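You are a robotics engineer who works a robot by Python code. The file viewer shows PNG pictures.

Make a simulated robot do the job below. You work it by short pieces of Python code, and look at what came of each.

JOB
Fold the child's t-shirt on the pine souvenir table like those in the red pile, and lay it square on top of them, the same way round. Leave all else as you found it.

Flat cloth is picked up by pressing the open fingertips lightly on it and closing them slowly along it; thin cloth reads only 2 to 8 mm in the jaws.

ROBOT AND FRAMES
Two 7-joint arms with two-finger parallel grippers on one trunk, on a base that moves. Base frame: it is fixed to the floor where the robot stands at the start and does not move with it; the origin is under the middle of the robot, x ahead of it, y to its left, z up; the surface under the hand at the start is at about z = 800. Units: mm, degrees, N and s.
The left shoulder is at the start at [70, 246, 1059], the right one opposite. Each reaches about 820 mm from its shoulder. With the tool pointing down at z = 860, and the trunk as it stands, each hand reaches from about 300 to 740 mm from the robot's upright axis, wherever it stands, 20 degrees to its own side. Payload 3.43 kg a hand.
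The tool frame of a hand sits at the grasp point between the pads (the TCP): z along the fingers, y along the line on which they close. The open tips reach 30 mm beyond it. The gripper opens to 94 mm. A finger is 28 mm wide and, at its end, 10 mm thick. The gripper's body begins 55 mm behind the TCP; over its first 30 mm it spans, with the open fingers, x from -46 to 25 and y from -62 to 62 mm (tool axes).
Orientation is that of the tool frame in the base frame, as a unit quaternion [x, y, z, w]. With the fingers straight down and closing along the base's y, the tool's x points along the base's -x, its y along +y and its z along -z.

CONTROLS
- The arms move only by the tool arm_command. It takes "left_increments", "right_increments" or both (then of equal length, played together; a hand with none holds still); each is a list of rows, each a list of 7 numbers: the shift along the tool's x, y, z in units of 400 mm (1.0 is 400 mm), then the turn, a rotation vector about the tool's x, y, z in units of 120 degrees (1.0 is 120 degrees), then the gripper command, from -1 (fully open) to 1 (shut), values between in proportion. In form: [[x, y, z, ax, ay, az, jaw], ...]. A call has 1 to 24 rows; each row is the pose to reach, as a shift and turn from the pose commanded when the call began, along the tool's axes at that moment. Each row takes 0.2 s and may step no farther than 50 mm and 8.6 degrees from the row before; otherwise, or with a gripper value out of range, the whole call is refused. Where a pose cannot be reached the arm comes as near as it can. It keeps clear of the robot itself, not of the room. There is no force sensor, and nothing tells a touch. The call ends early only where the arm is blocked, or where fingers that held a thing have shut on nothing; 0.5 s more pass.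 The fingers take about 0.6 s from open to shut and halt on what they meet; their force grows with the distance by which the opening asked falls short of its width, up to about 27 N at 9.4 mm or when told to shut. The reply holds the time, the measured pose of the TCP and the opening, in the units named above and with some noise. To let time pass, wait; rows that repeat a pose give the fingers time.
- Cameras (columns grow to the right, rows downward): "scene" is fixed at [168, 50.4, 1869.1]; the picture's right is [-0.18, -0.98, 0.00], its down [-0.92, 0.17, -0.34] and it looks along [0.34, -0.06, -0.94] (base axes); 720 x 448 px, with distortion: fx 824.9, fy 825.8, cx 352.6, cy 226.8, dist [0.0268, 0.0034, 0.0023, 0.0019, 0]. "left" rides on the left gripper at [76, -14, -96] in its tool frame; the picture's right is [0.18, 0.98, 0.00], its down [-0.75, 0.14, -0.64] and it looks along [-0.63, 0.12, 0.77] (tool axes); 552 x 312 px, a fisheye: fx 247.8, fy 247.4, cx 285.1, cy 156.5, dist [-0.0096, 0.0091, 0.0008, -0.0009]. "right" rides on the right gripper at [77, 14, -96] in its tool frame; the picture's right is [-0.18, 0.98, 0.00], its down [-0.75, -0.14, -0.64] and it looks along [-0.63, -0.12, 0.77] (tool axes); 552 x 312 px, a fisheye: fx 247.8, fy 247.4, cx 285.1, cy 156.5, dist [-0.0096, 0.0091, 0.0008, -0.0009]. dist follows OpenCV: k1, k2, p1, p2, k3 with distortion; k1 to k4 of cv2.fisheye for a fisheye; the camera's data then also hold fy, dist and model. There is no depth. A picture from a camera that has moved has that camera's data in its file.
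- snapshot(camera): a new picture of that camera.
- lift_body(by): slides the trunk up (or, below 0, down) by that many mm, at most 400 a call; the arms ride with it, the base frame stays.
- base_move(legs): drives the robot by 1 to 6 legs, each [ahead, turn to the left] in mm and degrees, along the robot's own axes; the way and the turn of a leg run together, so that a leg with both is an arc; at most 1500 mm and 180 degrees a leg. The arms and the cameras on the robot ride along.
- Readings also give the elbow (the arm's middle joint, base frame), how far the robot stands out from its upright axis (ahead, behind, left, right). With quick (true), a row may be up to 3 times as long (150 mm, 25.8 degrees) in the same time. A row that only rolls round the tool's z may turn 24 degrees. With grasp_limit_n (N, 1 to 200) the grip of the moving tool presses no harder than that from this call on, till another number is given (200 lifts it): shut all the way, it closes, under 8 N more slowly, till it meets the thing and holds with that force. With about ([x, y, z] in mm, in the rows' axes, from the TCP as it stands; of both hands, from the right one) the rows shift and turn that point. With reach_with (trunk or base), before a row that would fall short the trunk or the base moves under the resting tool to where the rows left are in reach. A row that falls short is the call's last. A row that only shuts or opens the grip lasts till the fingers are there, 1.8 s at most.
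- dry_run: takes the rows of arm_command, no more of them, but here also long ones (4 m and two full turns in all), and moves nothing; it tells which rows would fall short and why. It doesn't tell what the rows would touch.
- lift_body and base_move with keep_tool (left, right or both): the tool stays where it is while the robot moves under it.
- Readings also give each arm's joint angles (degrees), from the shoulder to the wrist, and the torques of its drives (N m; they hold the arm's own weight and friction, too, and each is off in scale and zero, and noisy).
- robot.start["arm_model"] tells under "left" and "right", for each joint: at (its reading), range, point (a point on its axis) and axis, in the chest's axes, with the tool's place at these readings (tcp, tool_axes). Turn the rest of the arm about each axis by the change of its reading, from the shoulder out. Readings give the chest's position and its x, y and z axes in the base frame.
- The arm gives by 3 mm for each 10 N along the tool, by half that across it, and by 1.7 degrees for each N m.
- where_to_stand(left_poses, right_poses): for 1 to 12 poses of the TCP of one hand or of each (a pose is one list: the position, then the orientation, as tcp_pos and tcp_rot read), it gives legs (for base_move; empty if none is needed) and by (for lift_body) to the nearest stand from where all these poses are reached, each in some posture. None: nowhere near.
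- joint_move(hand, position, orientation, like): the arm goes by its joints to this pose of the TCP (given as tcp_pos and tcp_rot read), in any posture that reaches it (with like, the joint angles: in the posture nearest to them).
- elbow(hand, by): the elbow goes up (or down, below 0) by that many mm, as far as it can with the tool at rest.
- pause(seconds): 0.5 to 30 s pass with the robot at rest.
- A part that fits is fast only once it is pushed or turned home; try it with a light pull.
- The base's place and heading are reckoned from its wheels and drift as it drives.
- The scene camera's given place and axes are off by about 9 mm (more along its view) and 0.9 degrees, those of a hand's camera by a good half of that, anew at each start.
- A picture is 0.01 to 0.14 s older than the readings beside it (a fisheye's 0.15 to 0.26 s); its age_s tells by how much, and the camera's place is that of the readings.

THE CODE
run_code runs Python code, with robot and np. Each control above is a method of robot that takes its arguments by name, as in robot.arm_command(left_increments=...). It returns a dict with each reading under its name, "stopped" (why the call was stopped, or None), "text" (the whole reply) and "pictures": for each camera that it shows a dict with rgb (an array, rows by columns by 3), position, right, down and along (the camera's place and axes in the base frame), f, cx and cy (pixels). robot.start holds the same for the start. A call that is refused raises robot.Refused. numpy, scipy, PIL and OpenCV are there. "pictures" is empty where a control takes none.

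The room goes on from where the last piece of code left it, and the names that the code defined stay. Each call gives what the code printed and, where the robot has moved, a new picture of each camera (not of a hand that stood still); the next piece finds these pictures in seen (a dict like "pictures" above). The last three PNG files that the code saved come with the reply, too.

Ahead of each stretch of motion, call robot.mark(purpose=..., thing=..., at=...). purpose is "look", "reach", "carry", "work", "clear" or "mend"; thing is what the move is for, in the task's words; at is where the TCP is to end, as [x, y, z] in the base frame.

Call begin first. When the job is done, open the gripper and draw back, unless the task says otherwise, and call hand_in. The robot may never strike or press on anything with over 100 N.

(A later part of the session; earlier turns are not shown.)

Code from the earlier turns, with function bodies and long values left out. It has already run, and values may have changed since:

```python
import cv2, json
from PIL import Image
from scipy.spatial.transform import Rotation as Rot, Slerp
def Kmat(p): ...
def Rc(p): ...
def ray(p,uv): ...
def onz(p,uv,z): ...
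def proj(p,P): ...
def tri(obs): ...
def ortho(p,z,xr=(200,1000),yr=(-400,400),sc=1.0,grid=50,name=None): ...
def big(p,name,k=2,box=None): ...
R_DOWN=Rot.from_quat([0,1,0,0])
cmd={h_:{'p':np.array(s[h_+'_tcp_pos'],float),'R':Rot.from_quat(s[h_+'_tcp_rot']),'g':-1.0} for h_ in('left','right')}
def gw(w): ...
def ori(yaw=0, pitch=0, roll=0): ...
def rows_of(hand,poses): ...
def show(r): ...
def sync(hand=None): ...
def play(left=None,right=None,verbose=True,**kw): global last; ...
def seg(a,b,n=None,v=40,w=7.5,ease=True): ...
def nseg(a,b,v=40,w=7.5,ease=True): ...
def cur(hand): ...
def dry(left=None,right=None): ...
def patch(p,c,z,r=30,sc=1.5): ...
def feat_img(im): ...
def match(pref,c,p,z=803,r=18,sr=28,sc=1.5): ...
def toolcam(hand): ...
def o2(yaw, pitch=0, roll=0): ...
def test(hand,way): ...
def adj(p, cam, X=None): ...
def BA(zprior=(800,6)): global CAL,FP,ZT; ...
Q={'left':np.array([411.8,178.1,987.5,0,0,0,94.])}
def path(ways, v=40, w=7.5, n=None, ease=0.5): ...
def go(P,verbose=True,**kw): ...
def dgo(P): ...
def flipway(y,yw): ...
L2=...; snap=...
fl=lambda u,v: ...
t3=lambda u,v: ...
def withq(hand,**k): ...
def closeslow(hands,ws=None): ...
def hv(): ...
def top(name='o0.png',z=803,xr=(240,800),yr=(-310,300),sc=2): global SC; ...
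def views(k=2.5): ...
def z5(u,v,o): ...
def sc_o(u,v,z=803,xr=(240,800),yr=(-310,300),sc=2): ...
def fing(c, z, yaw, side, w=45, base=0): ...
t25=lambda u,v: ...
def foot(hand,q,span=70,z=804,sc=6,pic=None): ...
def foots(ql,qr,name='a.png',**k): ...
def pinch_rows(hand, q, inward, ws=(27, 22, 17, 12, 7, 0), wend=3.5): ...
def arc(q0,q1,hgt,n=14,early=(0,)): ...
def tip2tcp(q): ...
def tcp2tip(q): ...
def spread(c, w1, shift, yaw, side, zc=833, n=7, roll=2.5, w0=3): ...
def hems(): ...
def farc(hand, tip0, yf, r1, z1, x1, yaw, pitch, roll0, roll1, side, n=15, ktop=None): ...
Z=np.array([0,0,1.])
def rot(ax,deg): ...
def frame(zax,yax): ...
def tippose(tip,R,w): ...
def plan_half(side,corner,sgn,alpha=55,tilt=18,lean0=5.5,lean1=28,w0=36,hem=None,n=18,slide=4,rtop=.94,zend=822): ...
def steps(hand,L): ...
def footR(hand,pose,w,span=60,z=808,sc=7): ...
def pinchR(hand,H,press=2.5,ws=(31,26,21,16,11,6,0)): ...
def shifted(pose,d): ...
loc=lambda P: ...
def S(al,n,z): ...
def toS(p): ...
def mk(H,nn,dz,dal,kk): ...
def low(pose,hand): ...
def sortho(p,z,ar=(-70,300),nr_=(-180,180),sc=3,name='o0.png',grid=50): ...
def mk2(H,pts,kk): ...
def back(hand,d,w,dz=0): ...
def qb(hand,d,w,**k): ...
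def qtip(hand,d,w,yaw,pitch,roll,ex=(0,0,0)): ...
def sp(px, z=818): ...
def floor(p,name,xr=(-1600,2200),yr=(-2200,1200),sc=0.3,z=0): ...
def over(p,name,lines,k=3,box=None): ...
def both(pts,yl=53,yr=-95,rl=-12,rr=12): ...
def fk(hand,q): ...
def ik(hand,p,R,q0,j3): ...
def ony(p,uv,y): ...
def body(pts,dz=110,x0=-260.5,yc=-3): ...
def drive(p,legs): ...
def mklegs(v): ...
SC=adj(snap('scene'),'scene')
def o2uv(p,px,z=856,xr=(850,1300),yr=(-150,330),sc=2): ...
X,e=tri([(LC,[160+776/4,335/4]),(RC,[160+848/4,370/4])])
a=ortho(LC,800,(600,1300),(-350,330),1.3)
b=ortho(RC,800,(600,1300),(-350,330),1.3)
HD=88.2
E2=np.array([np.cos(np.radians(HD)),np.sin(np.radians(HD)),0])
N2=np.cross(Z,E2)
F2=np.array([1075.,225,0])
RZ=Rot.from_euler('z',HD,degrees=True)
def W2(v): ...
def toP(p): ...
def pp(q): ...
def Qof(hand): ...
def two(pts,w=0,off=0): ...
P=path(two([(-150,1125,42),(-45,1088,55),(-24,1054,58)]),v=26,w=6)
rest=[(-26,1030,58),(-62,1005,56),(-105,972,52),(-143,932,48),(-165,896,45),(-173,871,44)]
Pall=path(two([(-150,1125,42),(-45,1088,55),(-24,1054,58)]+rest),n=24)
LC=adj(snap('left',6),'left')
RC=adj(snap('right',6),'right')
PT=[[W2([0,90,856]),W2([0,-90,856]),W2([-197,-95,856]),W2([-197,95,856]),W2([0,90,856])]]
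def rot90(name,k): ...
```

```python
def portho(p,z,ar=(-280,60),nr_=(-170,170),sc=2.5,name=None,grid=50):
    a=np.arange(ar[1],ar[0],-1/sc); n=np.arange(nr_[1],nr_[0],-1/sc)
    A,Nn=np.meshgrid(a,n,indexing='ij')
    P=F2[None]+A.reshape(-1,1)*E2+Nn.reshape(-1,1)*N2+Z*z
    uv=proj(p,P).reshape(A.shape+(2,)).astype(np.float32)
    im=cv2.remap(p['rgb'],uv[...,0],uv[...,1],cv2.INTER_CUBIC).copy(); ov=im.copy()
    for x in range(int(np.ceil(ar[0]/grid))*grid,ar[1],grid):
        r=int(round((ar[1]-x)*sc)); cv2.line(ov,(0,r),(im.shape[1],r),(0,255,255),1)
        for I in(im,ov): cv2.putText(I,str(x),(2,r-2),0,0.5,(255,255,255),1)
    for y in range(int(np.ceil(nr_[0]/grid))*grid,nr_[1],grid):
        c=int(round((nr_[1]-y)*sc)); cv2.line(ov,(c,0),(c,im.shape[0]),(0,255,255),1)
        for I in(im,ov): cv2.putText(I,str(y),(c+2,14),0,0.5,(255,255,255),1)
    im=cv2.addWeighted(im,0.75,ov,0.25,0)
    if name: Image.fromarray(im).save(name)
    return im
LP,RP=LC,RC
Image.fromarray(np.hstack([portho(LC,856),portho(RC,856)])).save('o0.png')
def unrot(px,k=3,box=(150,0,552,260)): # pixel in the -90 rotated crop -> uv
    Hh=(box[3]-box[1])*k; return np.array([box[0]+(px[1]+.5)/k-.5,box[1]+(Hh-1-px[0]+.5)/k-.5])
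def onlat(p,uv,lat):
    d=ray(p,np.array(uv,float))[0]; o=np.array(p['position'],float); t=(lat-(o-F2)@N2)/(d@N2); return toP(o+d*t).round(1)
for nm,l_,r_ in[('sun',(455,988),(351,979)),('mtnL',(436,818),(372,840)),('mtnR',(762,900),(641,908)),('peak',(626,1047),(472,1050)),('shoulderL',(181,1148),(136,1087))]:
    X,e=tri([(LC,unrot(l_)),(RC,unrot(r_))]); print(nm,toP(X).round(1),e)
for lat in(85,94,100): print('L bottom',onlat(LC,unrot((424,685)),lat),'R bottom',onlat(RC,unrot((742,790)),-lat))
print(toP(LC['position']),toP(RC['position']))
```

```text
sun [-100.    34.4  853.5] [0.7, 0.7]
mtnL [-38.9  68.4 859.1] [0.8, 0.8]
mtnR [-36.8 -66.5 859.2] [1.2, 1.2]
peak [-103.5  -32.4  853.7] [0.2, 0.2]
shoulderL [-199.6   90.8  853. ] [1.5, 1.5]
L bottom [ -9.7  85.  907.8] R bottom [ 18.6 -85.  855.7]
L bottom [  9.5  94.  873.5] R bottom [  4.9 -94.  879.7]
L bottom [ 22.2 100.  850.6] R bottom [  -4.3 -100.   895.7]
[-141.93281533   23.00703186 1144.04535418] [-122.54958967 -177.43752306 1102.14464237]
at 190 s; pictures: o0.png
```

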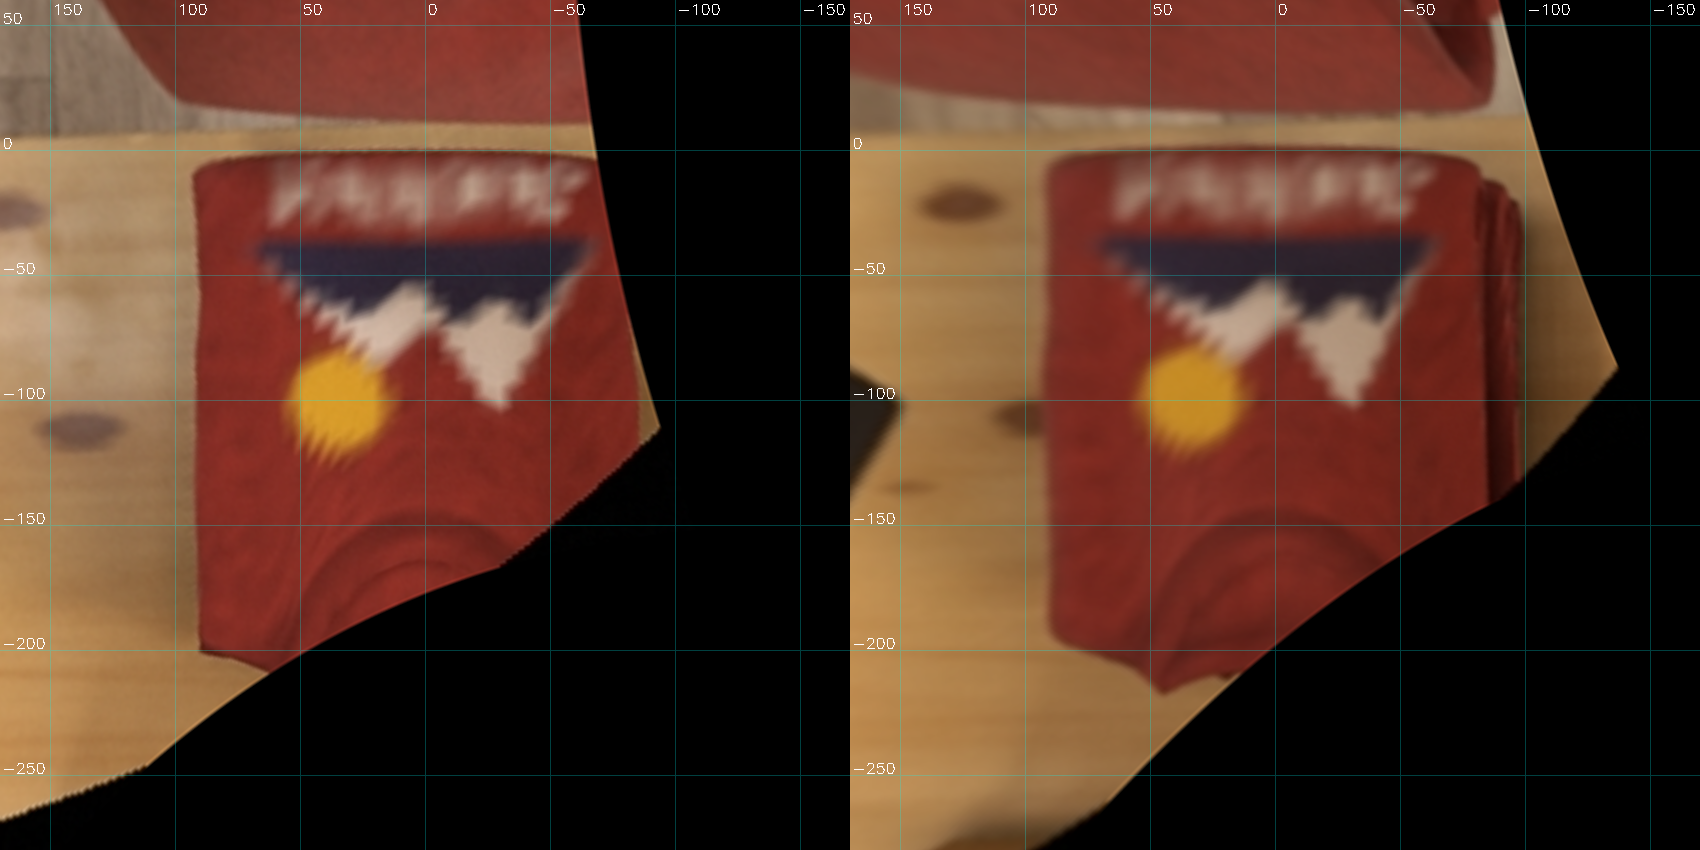

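```python
P=path(two([(-34,1039,57),(-66,1013,55),(-105,980,52),(-140,940,48),(-162,902,45),(-171,873,44)],off=1),v=17,w=5)
print(len(P['left']),steps('left',[pp(q) for q in P['left']]))
d=dgo(P)
if 'every row' in d['text']:
    r=go(P)
    LC=adj(snap('left',6),'left'); RC=adj(snap('right',6),'right')
    PT=[[W2([0,91,856]),W2([0,-83,856]),W2([-197,-88,856]),W2([-197,91,856]),W2([0,91,856])]]
    over(LC,'a.png',PT,3,(150,0,552,260)); over(RC,'b.png',PT,3,(150,0,552,260)); rot90('a.png',-90); rot90('b.png',-90)
    Image.fromarray(np.hstack([portho(LC,878),portho(RC,878)])).save('o0.png')
```

```text
16 [15.6  1.2]
every row is in reach
t 196.1 stopped None
  left [987.8, 35.4, 896.5] err [ 0.  -0.9  2.4] rot err 0.4 w 7.2 q [66.9, 29.7, 97.6, 82.7, 20.1, 58.7, -41.0] tq [14.87, 0.0, 6.82, 2.01, -0.04, -0.03, 0.13] elb [682.0, -297.0, 1077.0]
  right [1148.7, 30.5, 896.5] err [ 0.5 -0.7  2.4] rot err 0.7 w 7.4 q [113.6, 1.6, 22.1, 80.6, -143.1, -14.3, 50.5] tq [14.9, 1.1, 3.01, -5.2, -0.19, -0.06, 0.11] elb [1290.0, -310.0, 1269.0]
  base [1022.4, -636.8, 86.2] chest [1023.1, -638.9, 1178.0]
at 196 s; pictures: scene, right, left, a.png, b.png, o0.png
```

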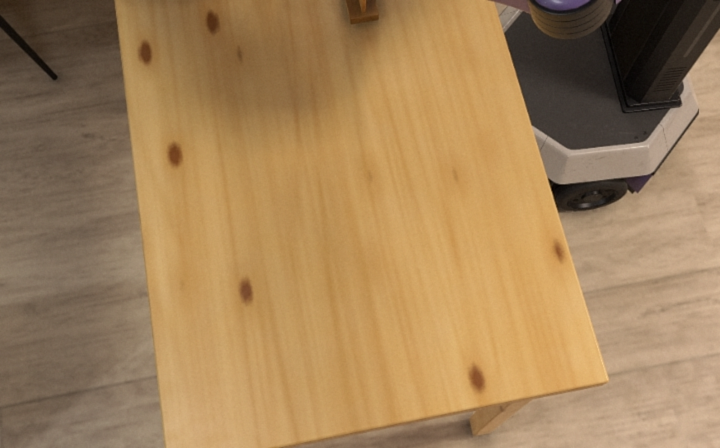

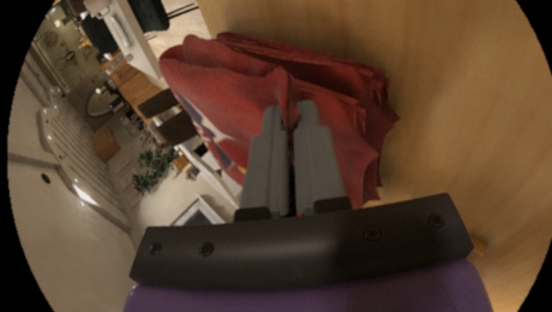

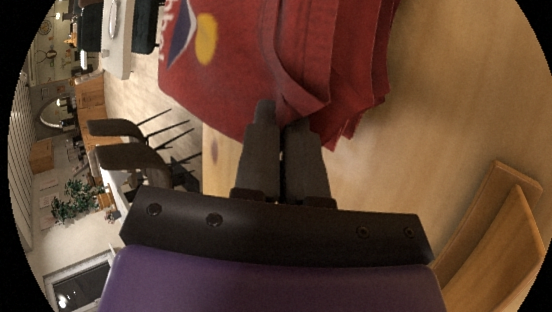

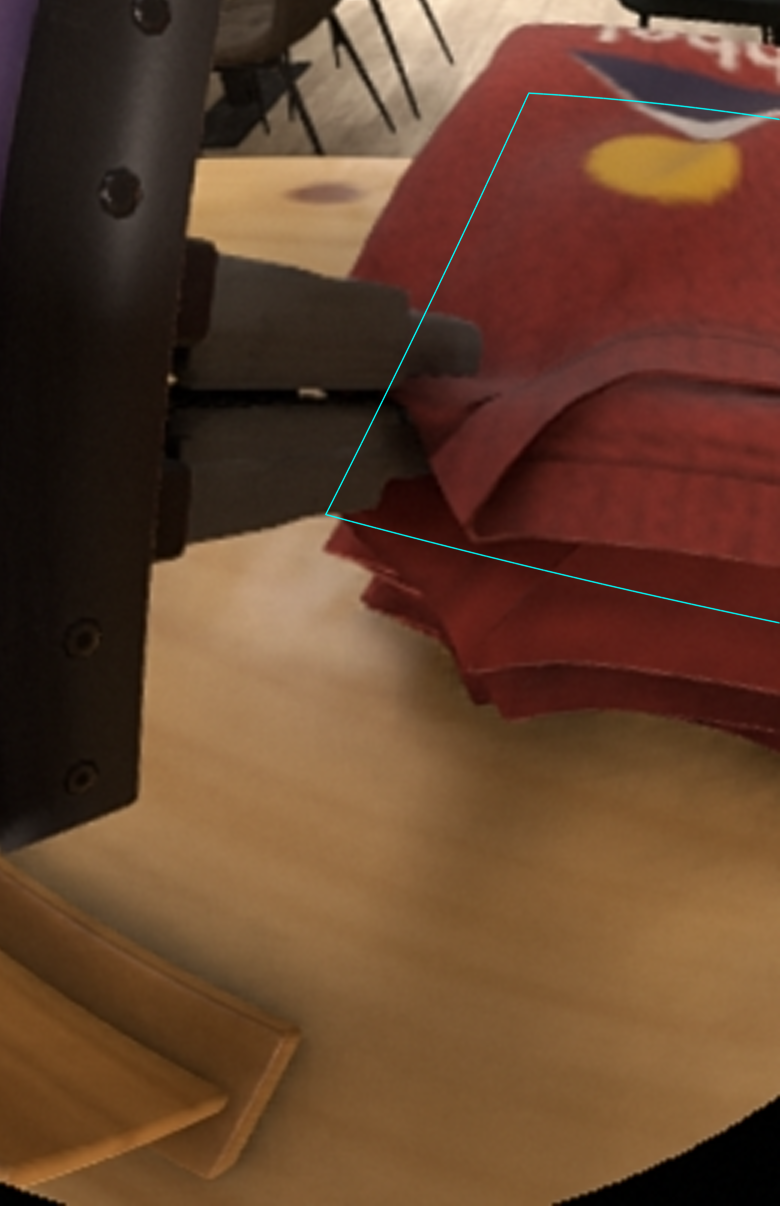

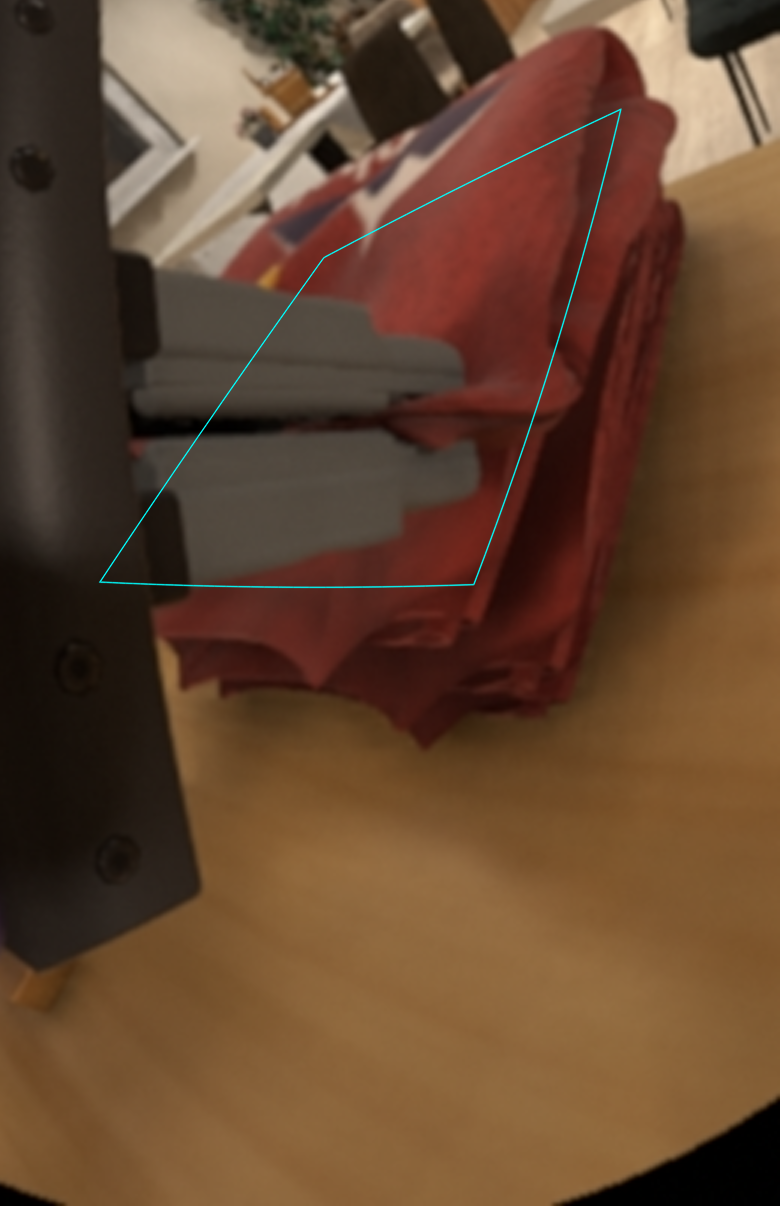

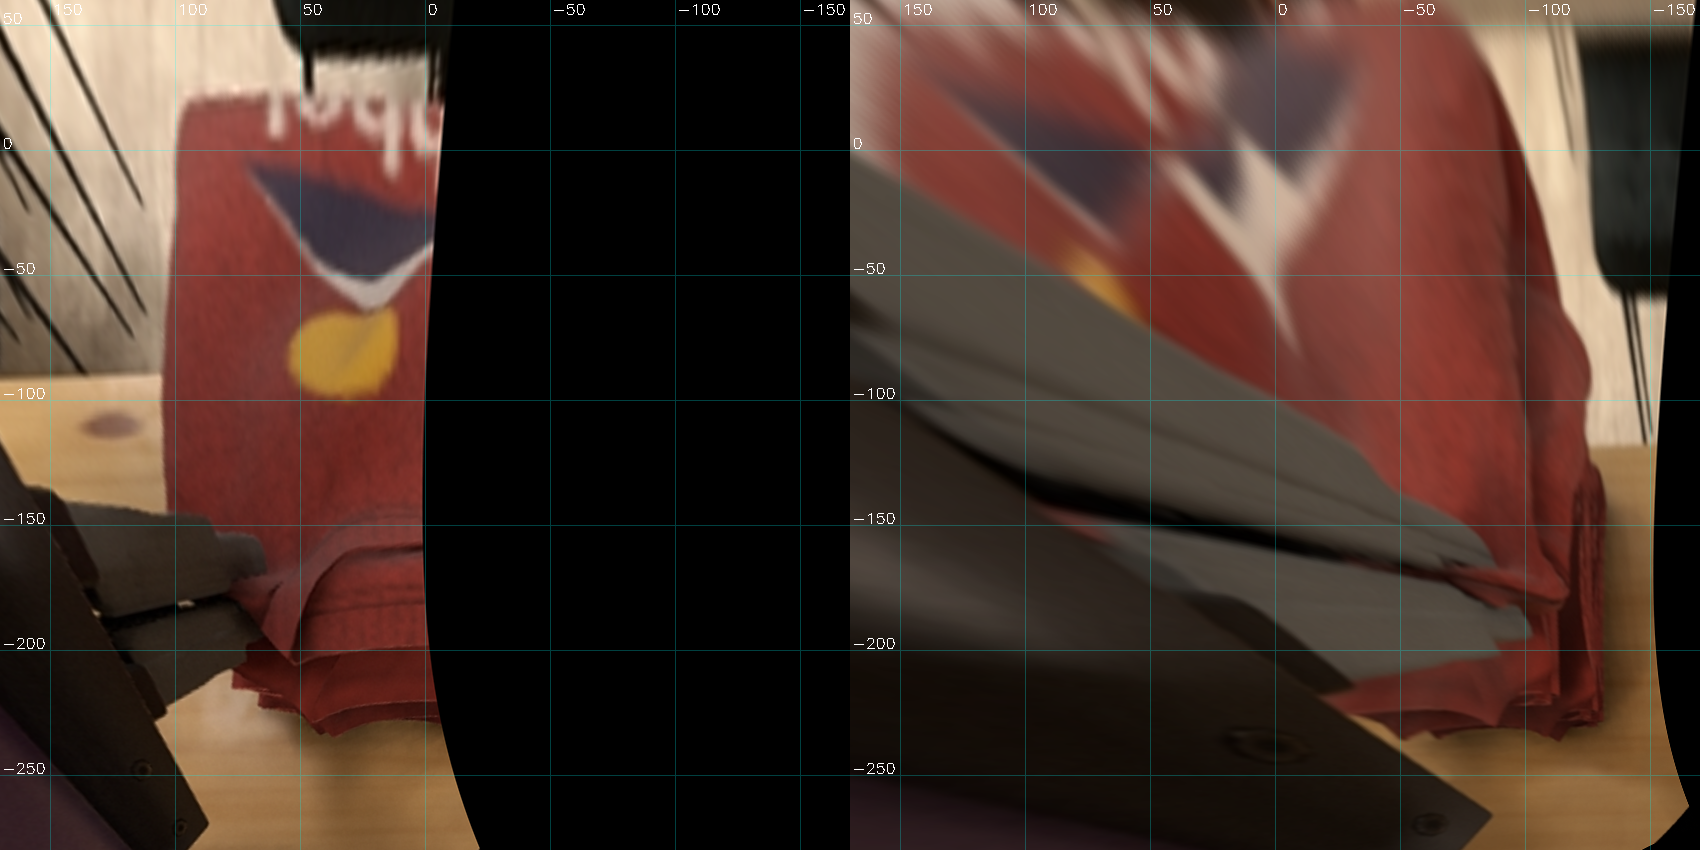

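```python
X,e=tri([(LC,unrot((570,50))),(RC,unrot((270,232)))]); print('mtnL',toP(X).round(1),e)
def onzP(p,uv,z): return toP(onz(p,[uv],z)[0]).round(1)
for z in(880,885,890,895): print(z,'sun',onzP(LC,unrot((663,168)),z),'mtnL',onzP(LC,unrot((570,50)),z),'foldL',onzP(LC,unrot((515,28)),z),'mtnR',onzP(RC,unrot((505,80)),z),'foldR',onzP(RC,unrot((600,28)),z))
print('sleeve',[onlat(RC,unrot((672,110)),l) for l in(-95,-100,-105)])
print('pile corner far R',[onlat(RC,unrot((680,205)),l) for l in(-80,-85,-90)])
print('collar pt L',[onlat(LC,unrot((473,540)),l) for l in(48,52,56)], 'pile collar L',[onlat(LC,unrot((467,672)),l) for l in(44,48,52)])
print(toP(LC['position']),toP(RC['position']))
```

```text
mtnL [-37.5  66.1 891.6] [0.3, 0.3]
880 sun [-86.2  32.7 880. ] mtnL [-10.   71.1 880. ] foldL [ 10.1  96.  880. ] mtnR [ 28.3 -36.1 880. ] foldR [ 28.  -85.2 880. ]
885 sun [-94.3  32.4 885. ] mtnL [-21.6  69.  885. ] foldL [ -2.4  92.8 885. ] mtnR [  6.4 -46.9 885. ] foldR [  6.1 -92.2 885. ]
890 sun [-102.4   32.   890. ] mtnL [-33.1  66.9 890. ] foldL [-14.8  89.6 890. ] mtnR [-15.6 -57.7 890. ] foldR [-15.8 -99.3 890. ]
895 sun [-110.5   31.6  895. ] mtnL [-44.7  64.8 895. ] foldL [-27.3  86.3 895. ] mtnR [-37.5 -68.5 895. ] foldR [ -37.7 -106.3  895. ]
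sleeve [array([ 18.7, -95. , 840.2]), array([   1.8, -100. ,  846.6]), array([ -15.1, -105. ,  853. ])]
pile corner far R [array([  9.1, -80. , 805.1]), array([ -4.7, -85. , 812.3]), array([-18.5, -90. , 819.6])]
collar pt L [array([-215. ,   48. ,  895.4]), array([-206.4,   52. ,  879.1]), array([-197.8,   56. ,  862.8])] pile collar L [array([-231.1,   44. ,  884.6]), array([-224.1,   48. ,  862.6]), array([-217. ,   52. ,  840.6])]
[-265.11972761   24.72447346  990.40057622] [-256.65014632 -176.47935052  944.92569708]
at 196 s; pictures: none, as the robot has not moved
```

```python
def rel(side):
    y=side*74+1; rl=-12*side; out=[]
    for back,w,extra in[(0.5,14,0),(1.5,21,0),(3,26,0),(9,26,-1),(19,26,-3),(32,26,-5),(45,26,-2)]:
        p=np.radians(44); up=np.array([np.cos(p),np.sin(p)]); ax=np.array([np.sin(p),-np.cos(p)])
        v=np.array([-171,875.5])+up*((w-7)/2+extra)-ax*back
        out.append([v[0],y+side*back*0.2,v[1],90,44,rl,w])
    out+=[[-204,y+side*11,934,90,42,rl,22],[-206,y+side*12,955,90,39,rl,16],[-206,y+side*12,966,90,37,rl,12]]
    return np.array(out)
P={'left':rel(1),'right':rel(-1)}; print(P['left'].round(1))
d=dgo(P)
if 'every row' in d['text']:
    robot.mark(purpose='clear',thing="folded t-shirt on the red pile",at=[float(v) for v in pp(P['right'][-1])[0]])
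    r=go(P)
    LC=adj(snap('left',6),'left'); RC=adj(snap('right',6),'right')
    over(LC,'a.png',PT,3,(150,0,552,260)); over(RC,'b.png',PT,3,(150,0,552,260)); rot90('a.png',-90); rot90('b.png',-90)
    Image.fromarray(np.hstack([portho(LC,882),portho(RC,882)])).save('o0.png')
```

```text
[[-168.8   75.1  878.3   90.    44.   -12.    14. ]
 [-167.    75.3  881.4   90.    44.   -12.    21. ]
 [-166.3   75.6  884.3   90.    44.   -12.    26. ]
 [-171.1   76.8  887.9   90.    44.   -12.    26. ]
 [-179.5   78.8  893.7   90.    44.   -12.    26. ]
 [-190.    81.4  901.6   90.    44.   -12.    26. ]
 [-196.9   84.   913.1   90.    44.   -12.    26. ]
 [-204.    86.   934.    90.    42.   -12.    22. ]
 [-206.    87.   955.    90.    39.   -12.    16. ]
 [-206.    87.   966.    90.    37.   -12.    12. ]]
every row is in reach
t 198.7 stopped None
  left [975.0, 3.6, 989.7] err [ 0.2 -0.8  0.3] rot err 0.2 w 12.2 q [77.7, 36.0, 99.2, 94.1, 32.6, 74.9, -50.1] tq [17.73, 0.38, 9.14, 1.19, -0.26, -0.48, 0.01] elb [654.0, -295.0, 1128.0]
  right [1159.3, -2.1, 989.5] err [ 0.1 -0.7  0.1] rot err 0.1 w 12.1 q [135.9, -10.0, 9.2, 91.7, -133.4, 8.4, 48.8] tq [16.41, 1.83, -0.3, -8.17, -0.07, -0.13, 0.11] elb [1234.0, -363.0, 1361.0]
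  base [1022.4, -636.8, 86.2] chest [1023.4, -638.0, 1177.4]
at 199 s; pictures: scene, right, left, a.png, b.png, o0.png
```

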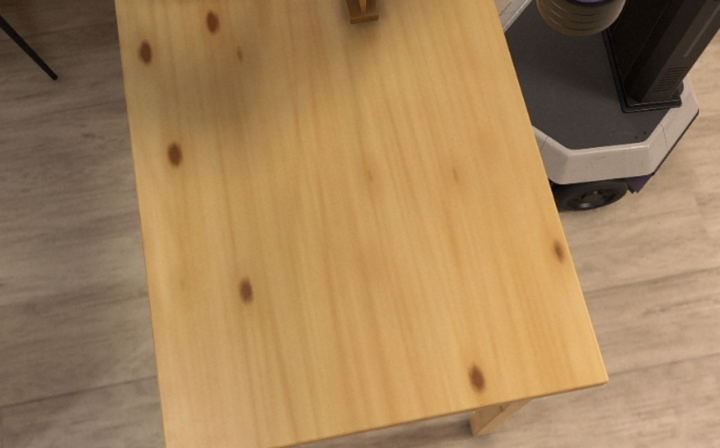

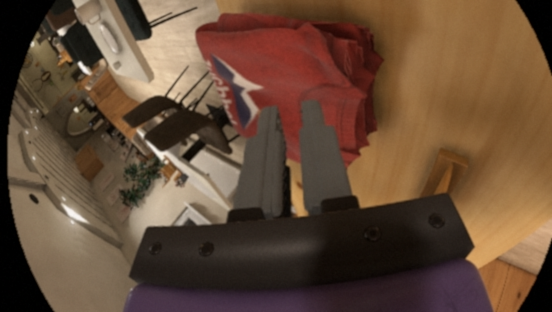

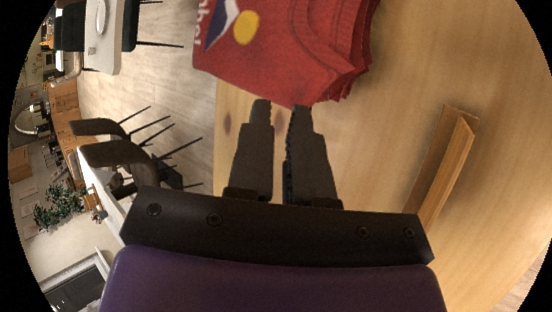

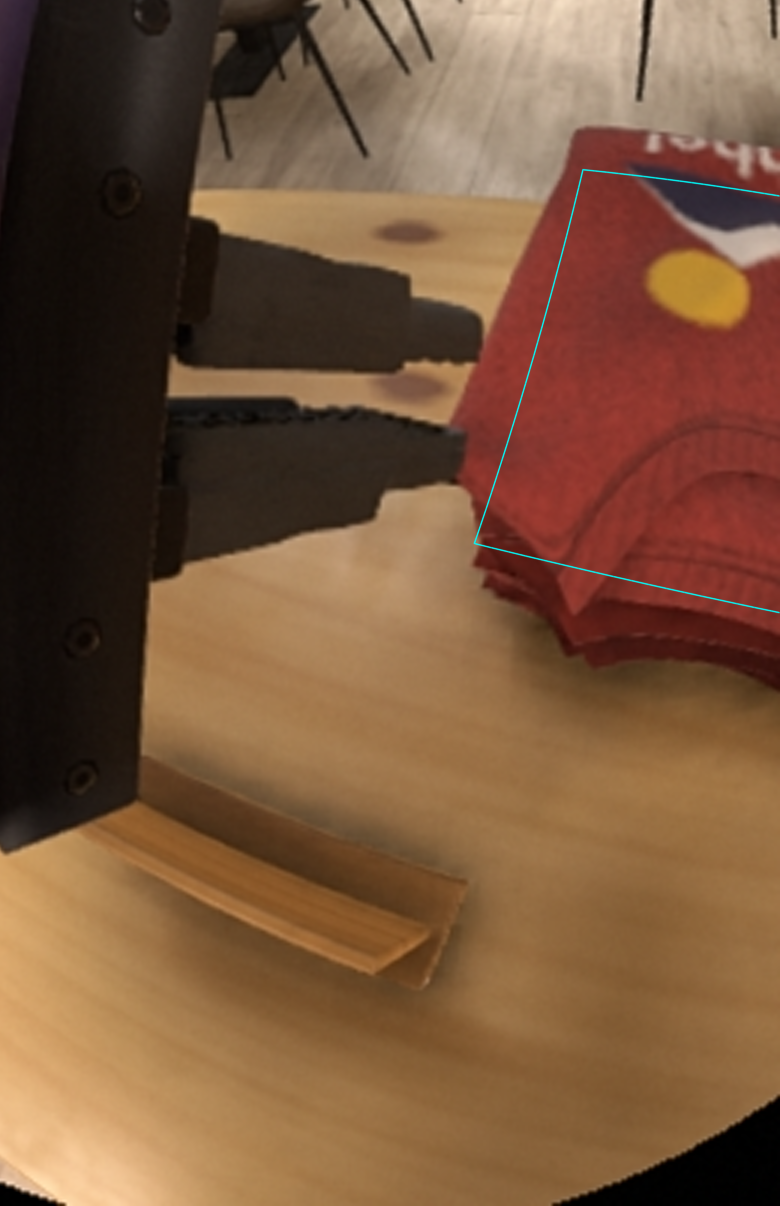

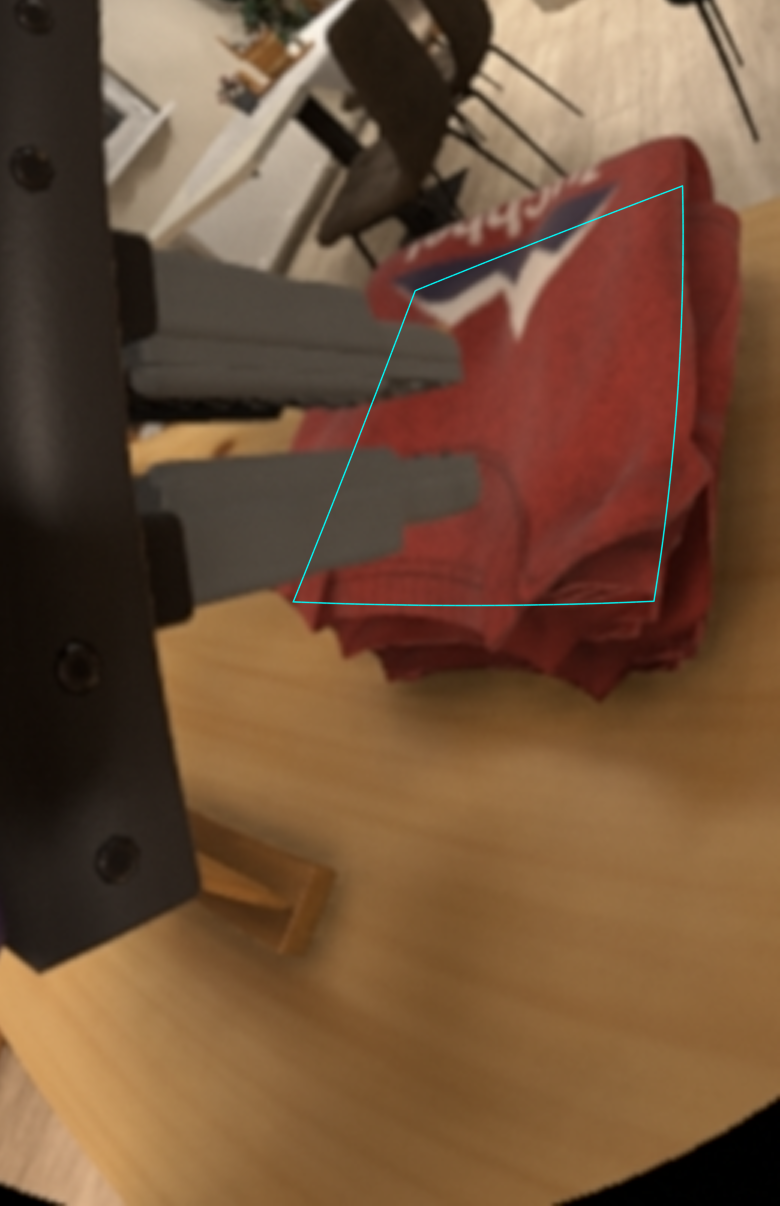

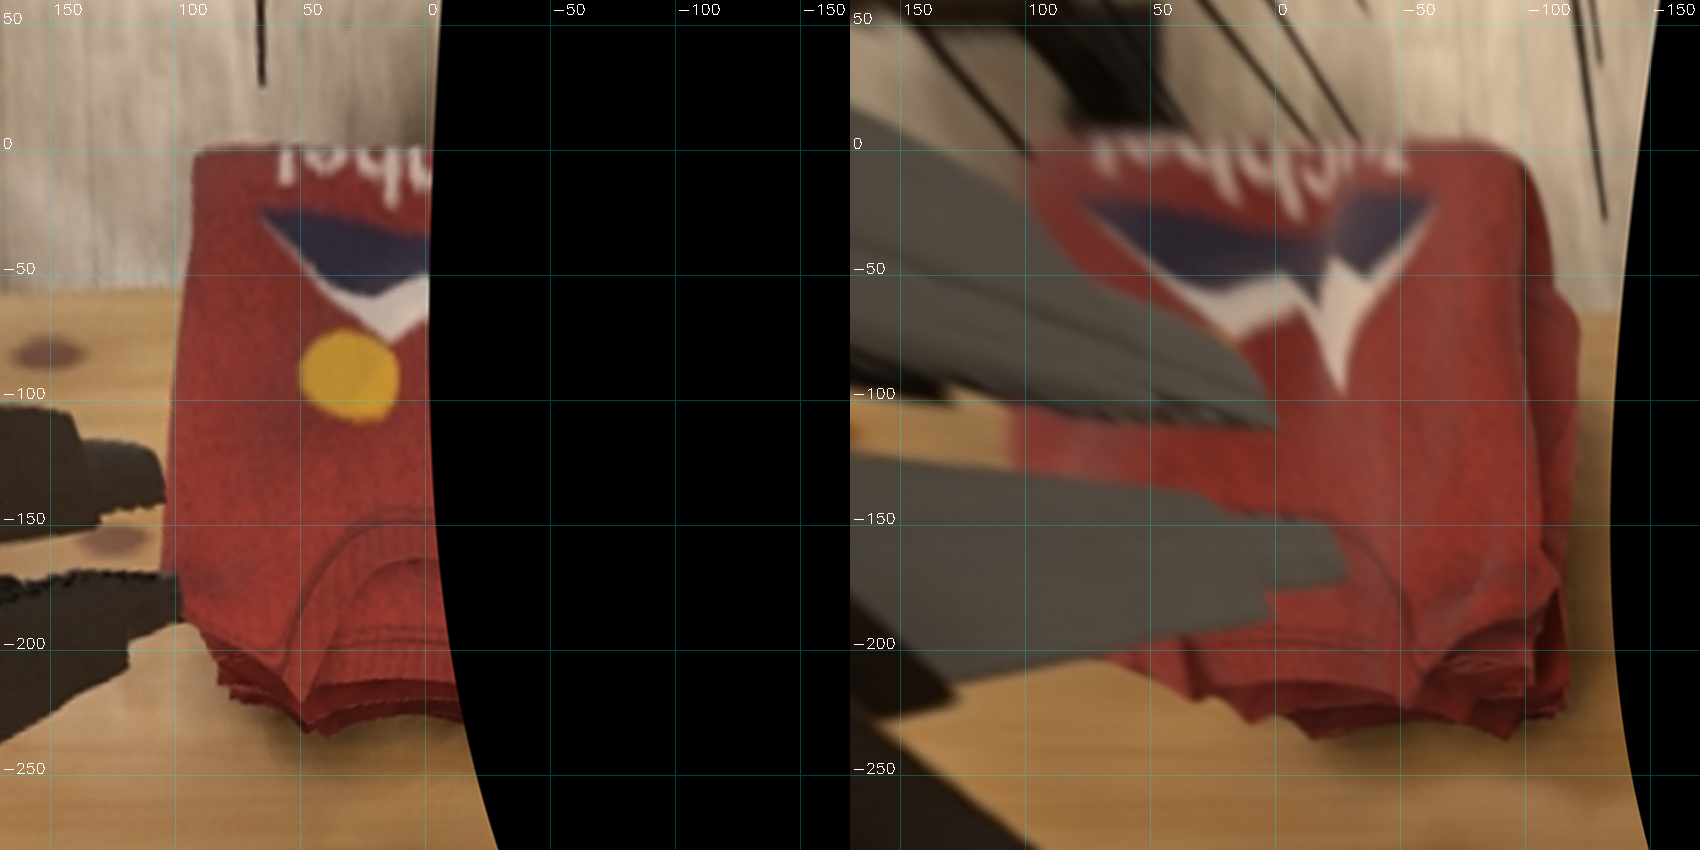

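```python
DZ=120
park=[-285,66,1040+DZ,90,22,-10,40]
app=[-58,-150,880+DZ,90,55,32,0]
P=path({'left':[[-235,80,1060,90,32,-12,25],park],'right':[[-150,-125,990,90,46,22,4],app]},v=32,w=6)
print(len(P['left']))
d=dgo(P)
P2=path({'right':[[-150,-125,990,90,46,22,4],app,[-50,-130,866+DZ,90,55,32,0],[-50,-100,866+DZ,90,55,32,0],[-70,-135,866+DZ,90,55,32,0],[-95,-102,866+DZ,90,55,32,0]]},n=22); d=dgo(P2)
R=o2(90,55,32)
for nm,v in dict(tip_in_low=[-14,10,0],tip_in_up=[-14,-10,0],tip_out_low=[14,10,0],rail=[-25,62,-85],box=[-46,62,-85],box2=[-46,20,-85],cam=[77,14,-126]).items(): print(nm,R.apply(v).round(1))
```

```text
8
every row is in reach
every row is in reach
tip_in_low [-11.8  11.9  -3.9]
tip_in_up [-0.3 11.9 12.4]
tip_out_low [  0.3 -11.9 -12.4]
rail [-105.5  -23.8   -1.8]
box [-114.6   -6.     4.5]
box2 [-90.5  -6.   38.9]
cam [ -62.1 -132.1   26.4]
at 199 s; pictures: scene
```

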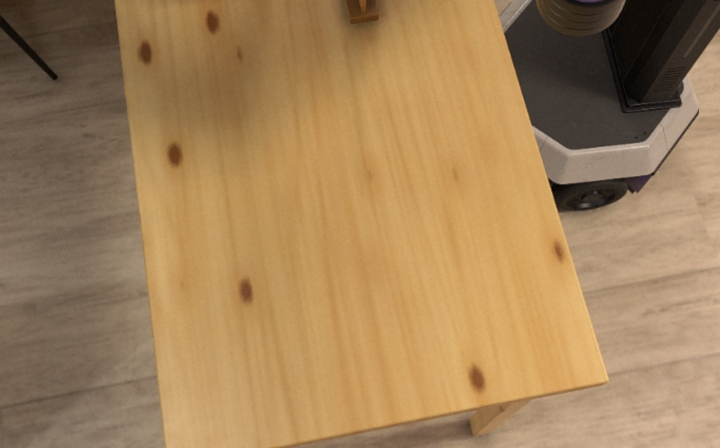

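```python
robot.mark(purpose='reach',thing="t-shirt's sleeve that sticks out",at=[float(v) for v in pp([-58,-150,880,90,55,32,0])[0]])
r=go(P)
LC3=adj(snap('left'),'left'); RC3=adj(snap('right'),'right')
r=robot.lift_body(by=-DZ); last=r; show(r) if False else print(r['text'])
for h in('left','right'):
    cmd[h]['p']=cmd[h]['p']-[0,0,DZ]; Q[h][2]-=DZ; print(h,np.array(r[h+'_tcp_pos'])-cmd[h]['p'])
LC=adj(snap('left',6),'left'); RC=adj(snap('right',6),'right')
over(RC3,'a.png',PT,3,(150,0,552,260)); over(RC,'b.png',PT,3,(150,0,552,260)); rot90('a.png',-90); rot90('b.png',-90)
Image.fromarray(np.hstack([portho(LC3,884),portho(RC3,884)])).save('o0.png')
```

```text
t 201.1 stopped None
  left [995.5, -69.5, 1187.4] err [ 1.  -0.8  0. ] rot err 0.3 w 40.7 q [103.4, 29.7, 102.7, 89.5, 51.5, 110.1, -64.7] tq [16.76, -0.76, 8.29, -1.78, -0.26, -0.41, 0.04] elb [682.0, -287.0, 1246.0]
  right [1239.1, 140.9, 1015.1] err [ 0.8 -0.1  0.5] rot err 0.3 w 0.0 q [105.7, 12.3, 23.2, 45.7, -141.3, 32.3, 11.5] tq [19.87, -1.17, 3.19, -8.81, 0.28, 0.25, 0.11] elb [1344.0, -308.0, 1229.0]
  base [1022.4, -636.8, 86.2] chest [1023.3, -638.0, 1178.2]
t: 203.2
left_tcp_pos: [994.9, -69.2, 1068.7]
left_tcp_rot: [0.978, -0.032, 0.089, -0.186]
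left_grip_width: 40.7
left_joint angles: [103.4, 29.6, 103.1, 89.2, 51.2, 110.6, -65.2]
left_joint torques: [15.8, -0.15, 8.1, -1.29, -0.34, -0.49, 0.07]
left_elbow: [683.0, -286.0, 1125.0]
right_tcp_pos: [1238.7, 140.5, 895.8]
right_tcp_rot: [0.855, 0.115, -0.235, -0.448]
right_grip_width: 0.0
right_joint angles: [106.3, 11.7, 21.6, 46.0, -139.1, 32.7, 10.7]
right_joint torques: [20.02, -1.17, 3.27, -8.95, 0.29, 0.24, 0.03]
right_elbow: [1341.0, -308.0, 1110.0]
trunk travel left (down, up): [-638.0, 202.0]
robot x, y, heading: [1022.4, -636.8, 86.2]
stands out: [820.0, 270.0, 440.0, 360.0]
chest position: [1023.2, -638.3, 1056.9]
chest axes: [[0.0697, 0.9976, 0.0001], [-0.9976, 0.0697, 0.0], [0.0, -0.0001, 1.0]]
left [ 0.37401156 -0.51536983  1.30706455]
right [ 0.36071964 -0.48752418  1.20738785]
at 203 s; pictures: scene, right, left, a.png, b.png, o0.png
```

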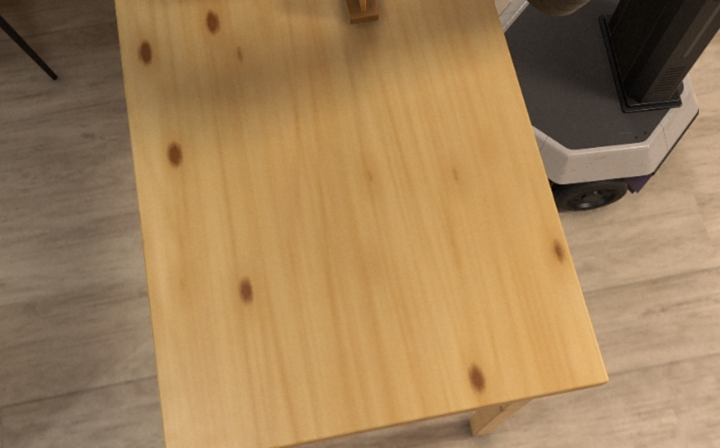

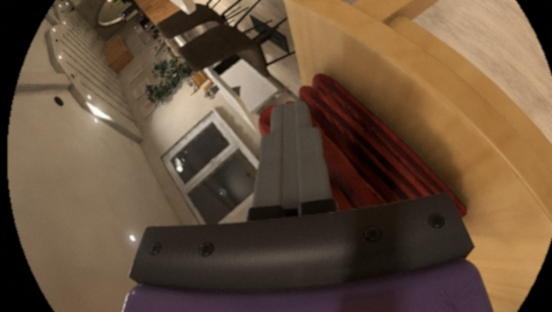

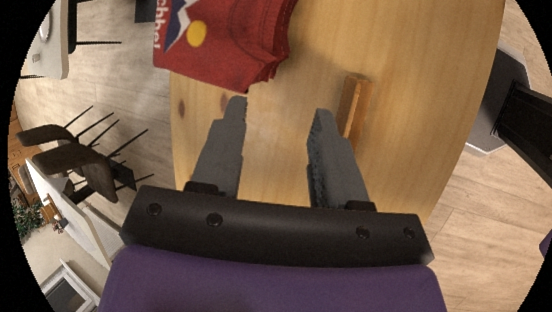

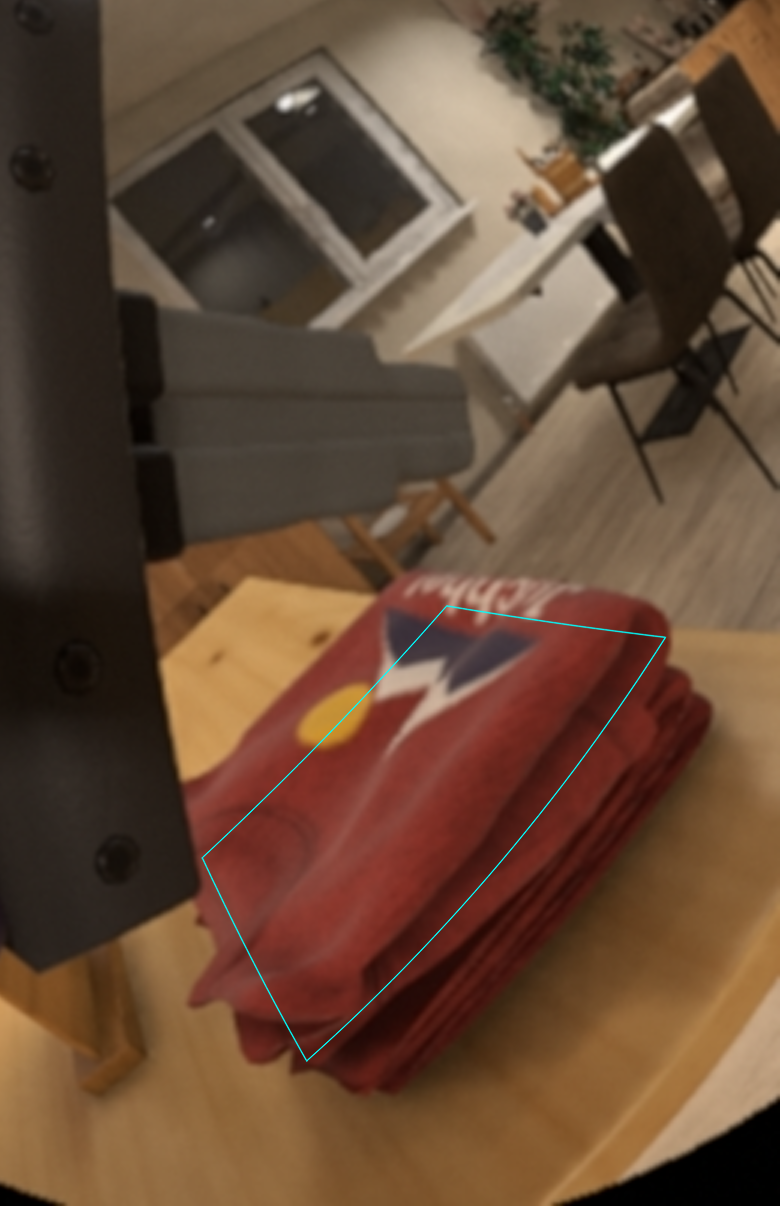

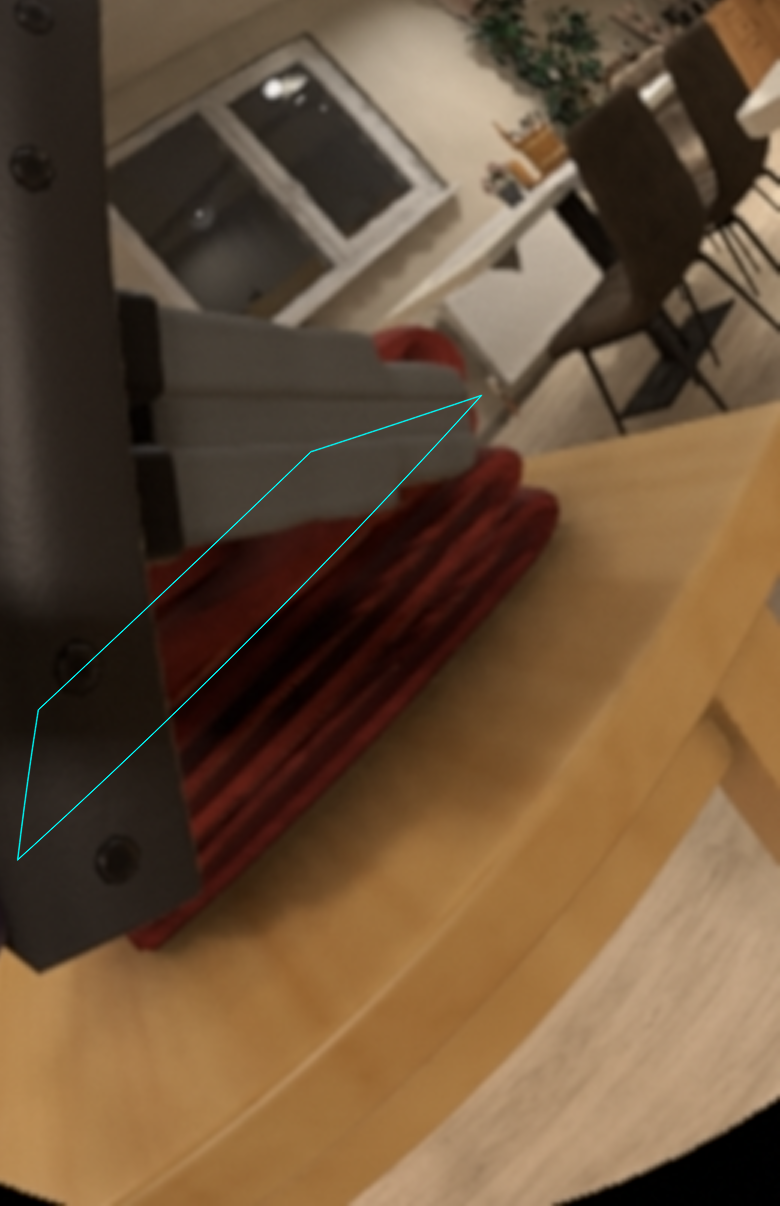

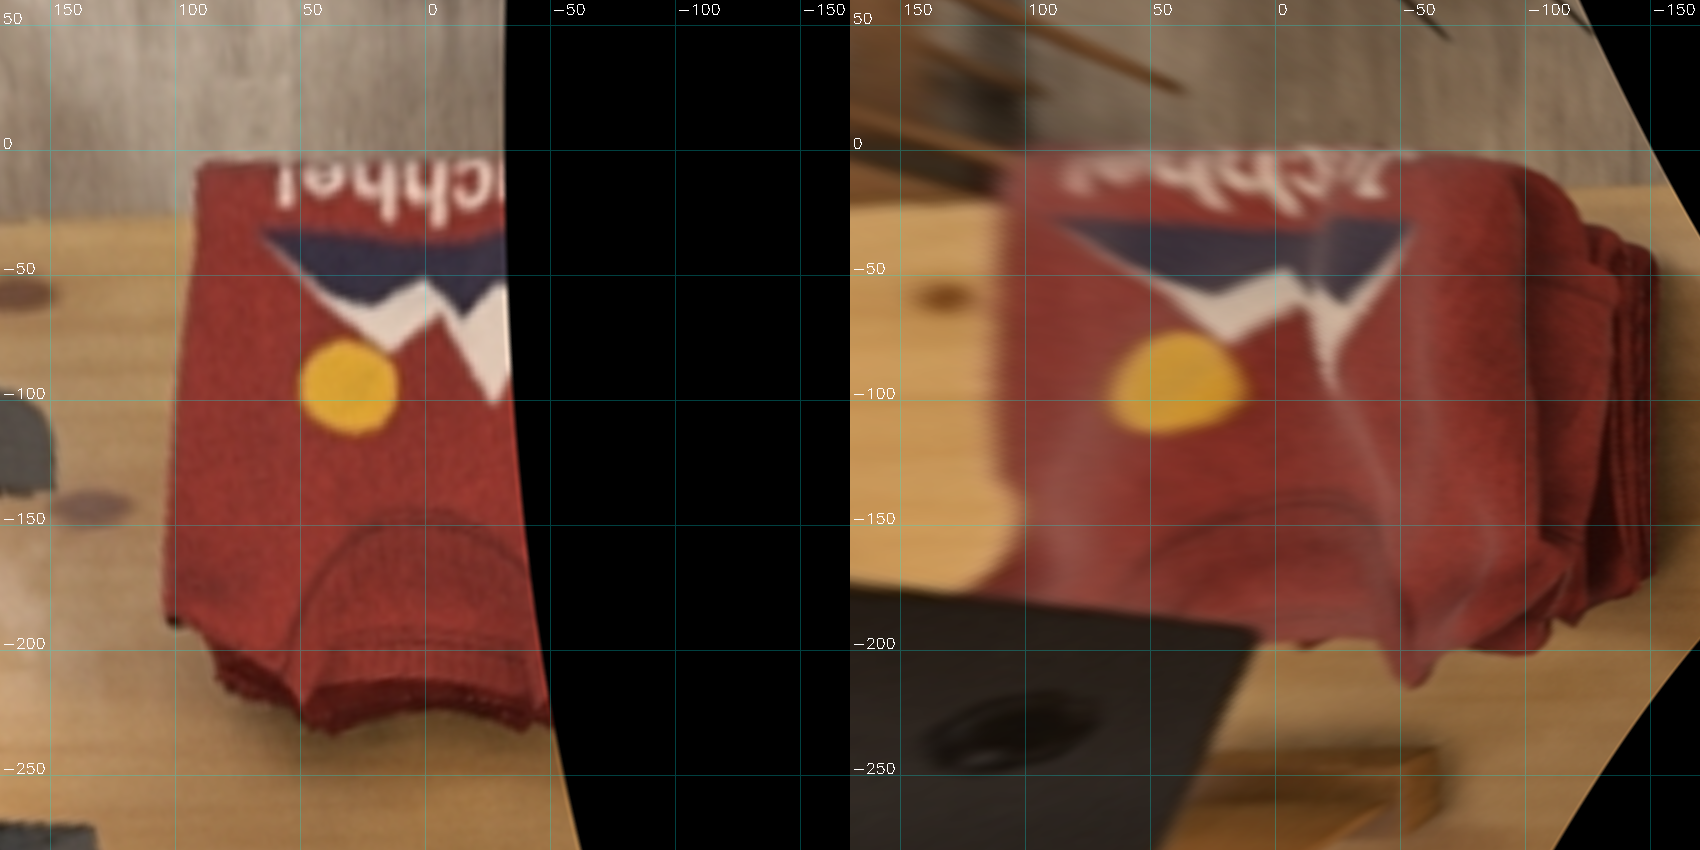

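```python
def sideo(p,lat,ar=(-240,30),zr=(790,910),sc=4,gain=1.7):
    a=np.arange(ar[0],ar[1],1/sc); z=np.arange(zr[1],zr[0],-1/sc); Zz,A=np.meshgrid(z,a,indexing='ij')
    P=F2[None]+A.reshape(-1,1)*E2+lat*N2+Zz.reshape(-1,1)*Z
    uv=proj(p,P).reshape(A.shape+(2,)).astype(np.float32)
    im=cv2.remap(p['rgb'],uv[...,0],uv[...,1],cv2.INTER_CUBIC); im=(255*(im/255.)**(1/gain)).astype(np.uint8); ov=im.copy()
    for x in range(-200,ar[1],50):
        c=int((x-ar[0])*sc); cv2.line(ov,(c,0),(c,im.shape[0]),(0,255,255),1)
        for I in(im,ov): cv2.putText(I,str(x),(c+2,14),0,0.5,(255,255,255),1)
    for zz in range(800,zr[1],20):
        r_=int((zr[1]-zz)*sc); cv2.line(ov,(0,r_),(im.shape[1],r_),(0,255,255),1)
        for I in(im,ov): cv2.putText(I,str(zz),(2,r_-2),0,0.5,(255,255,255),1)
    return cv2.addWeighted(im,0.75,ov,0.25,0)
Image.fromarray(np.vstack([sideo(RC3,-107),sideo(RC,-107)])).save('o1.png')
Image.fromarray(np.vstack([sideo(RC3,-86),sideo(RC,-86)])).save('o2.png')
print(toP(RC3['position']),toP(RC['position']))
```

```text
[-119.92824173 -285.02204072 1030.37247602] [-120.2419752  -284.63431238  910.97126799]
at 203 s; pictures: o1.png, o2.png
```

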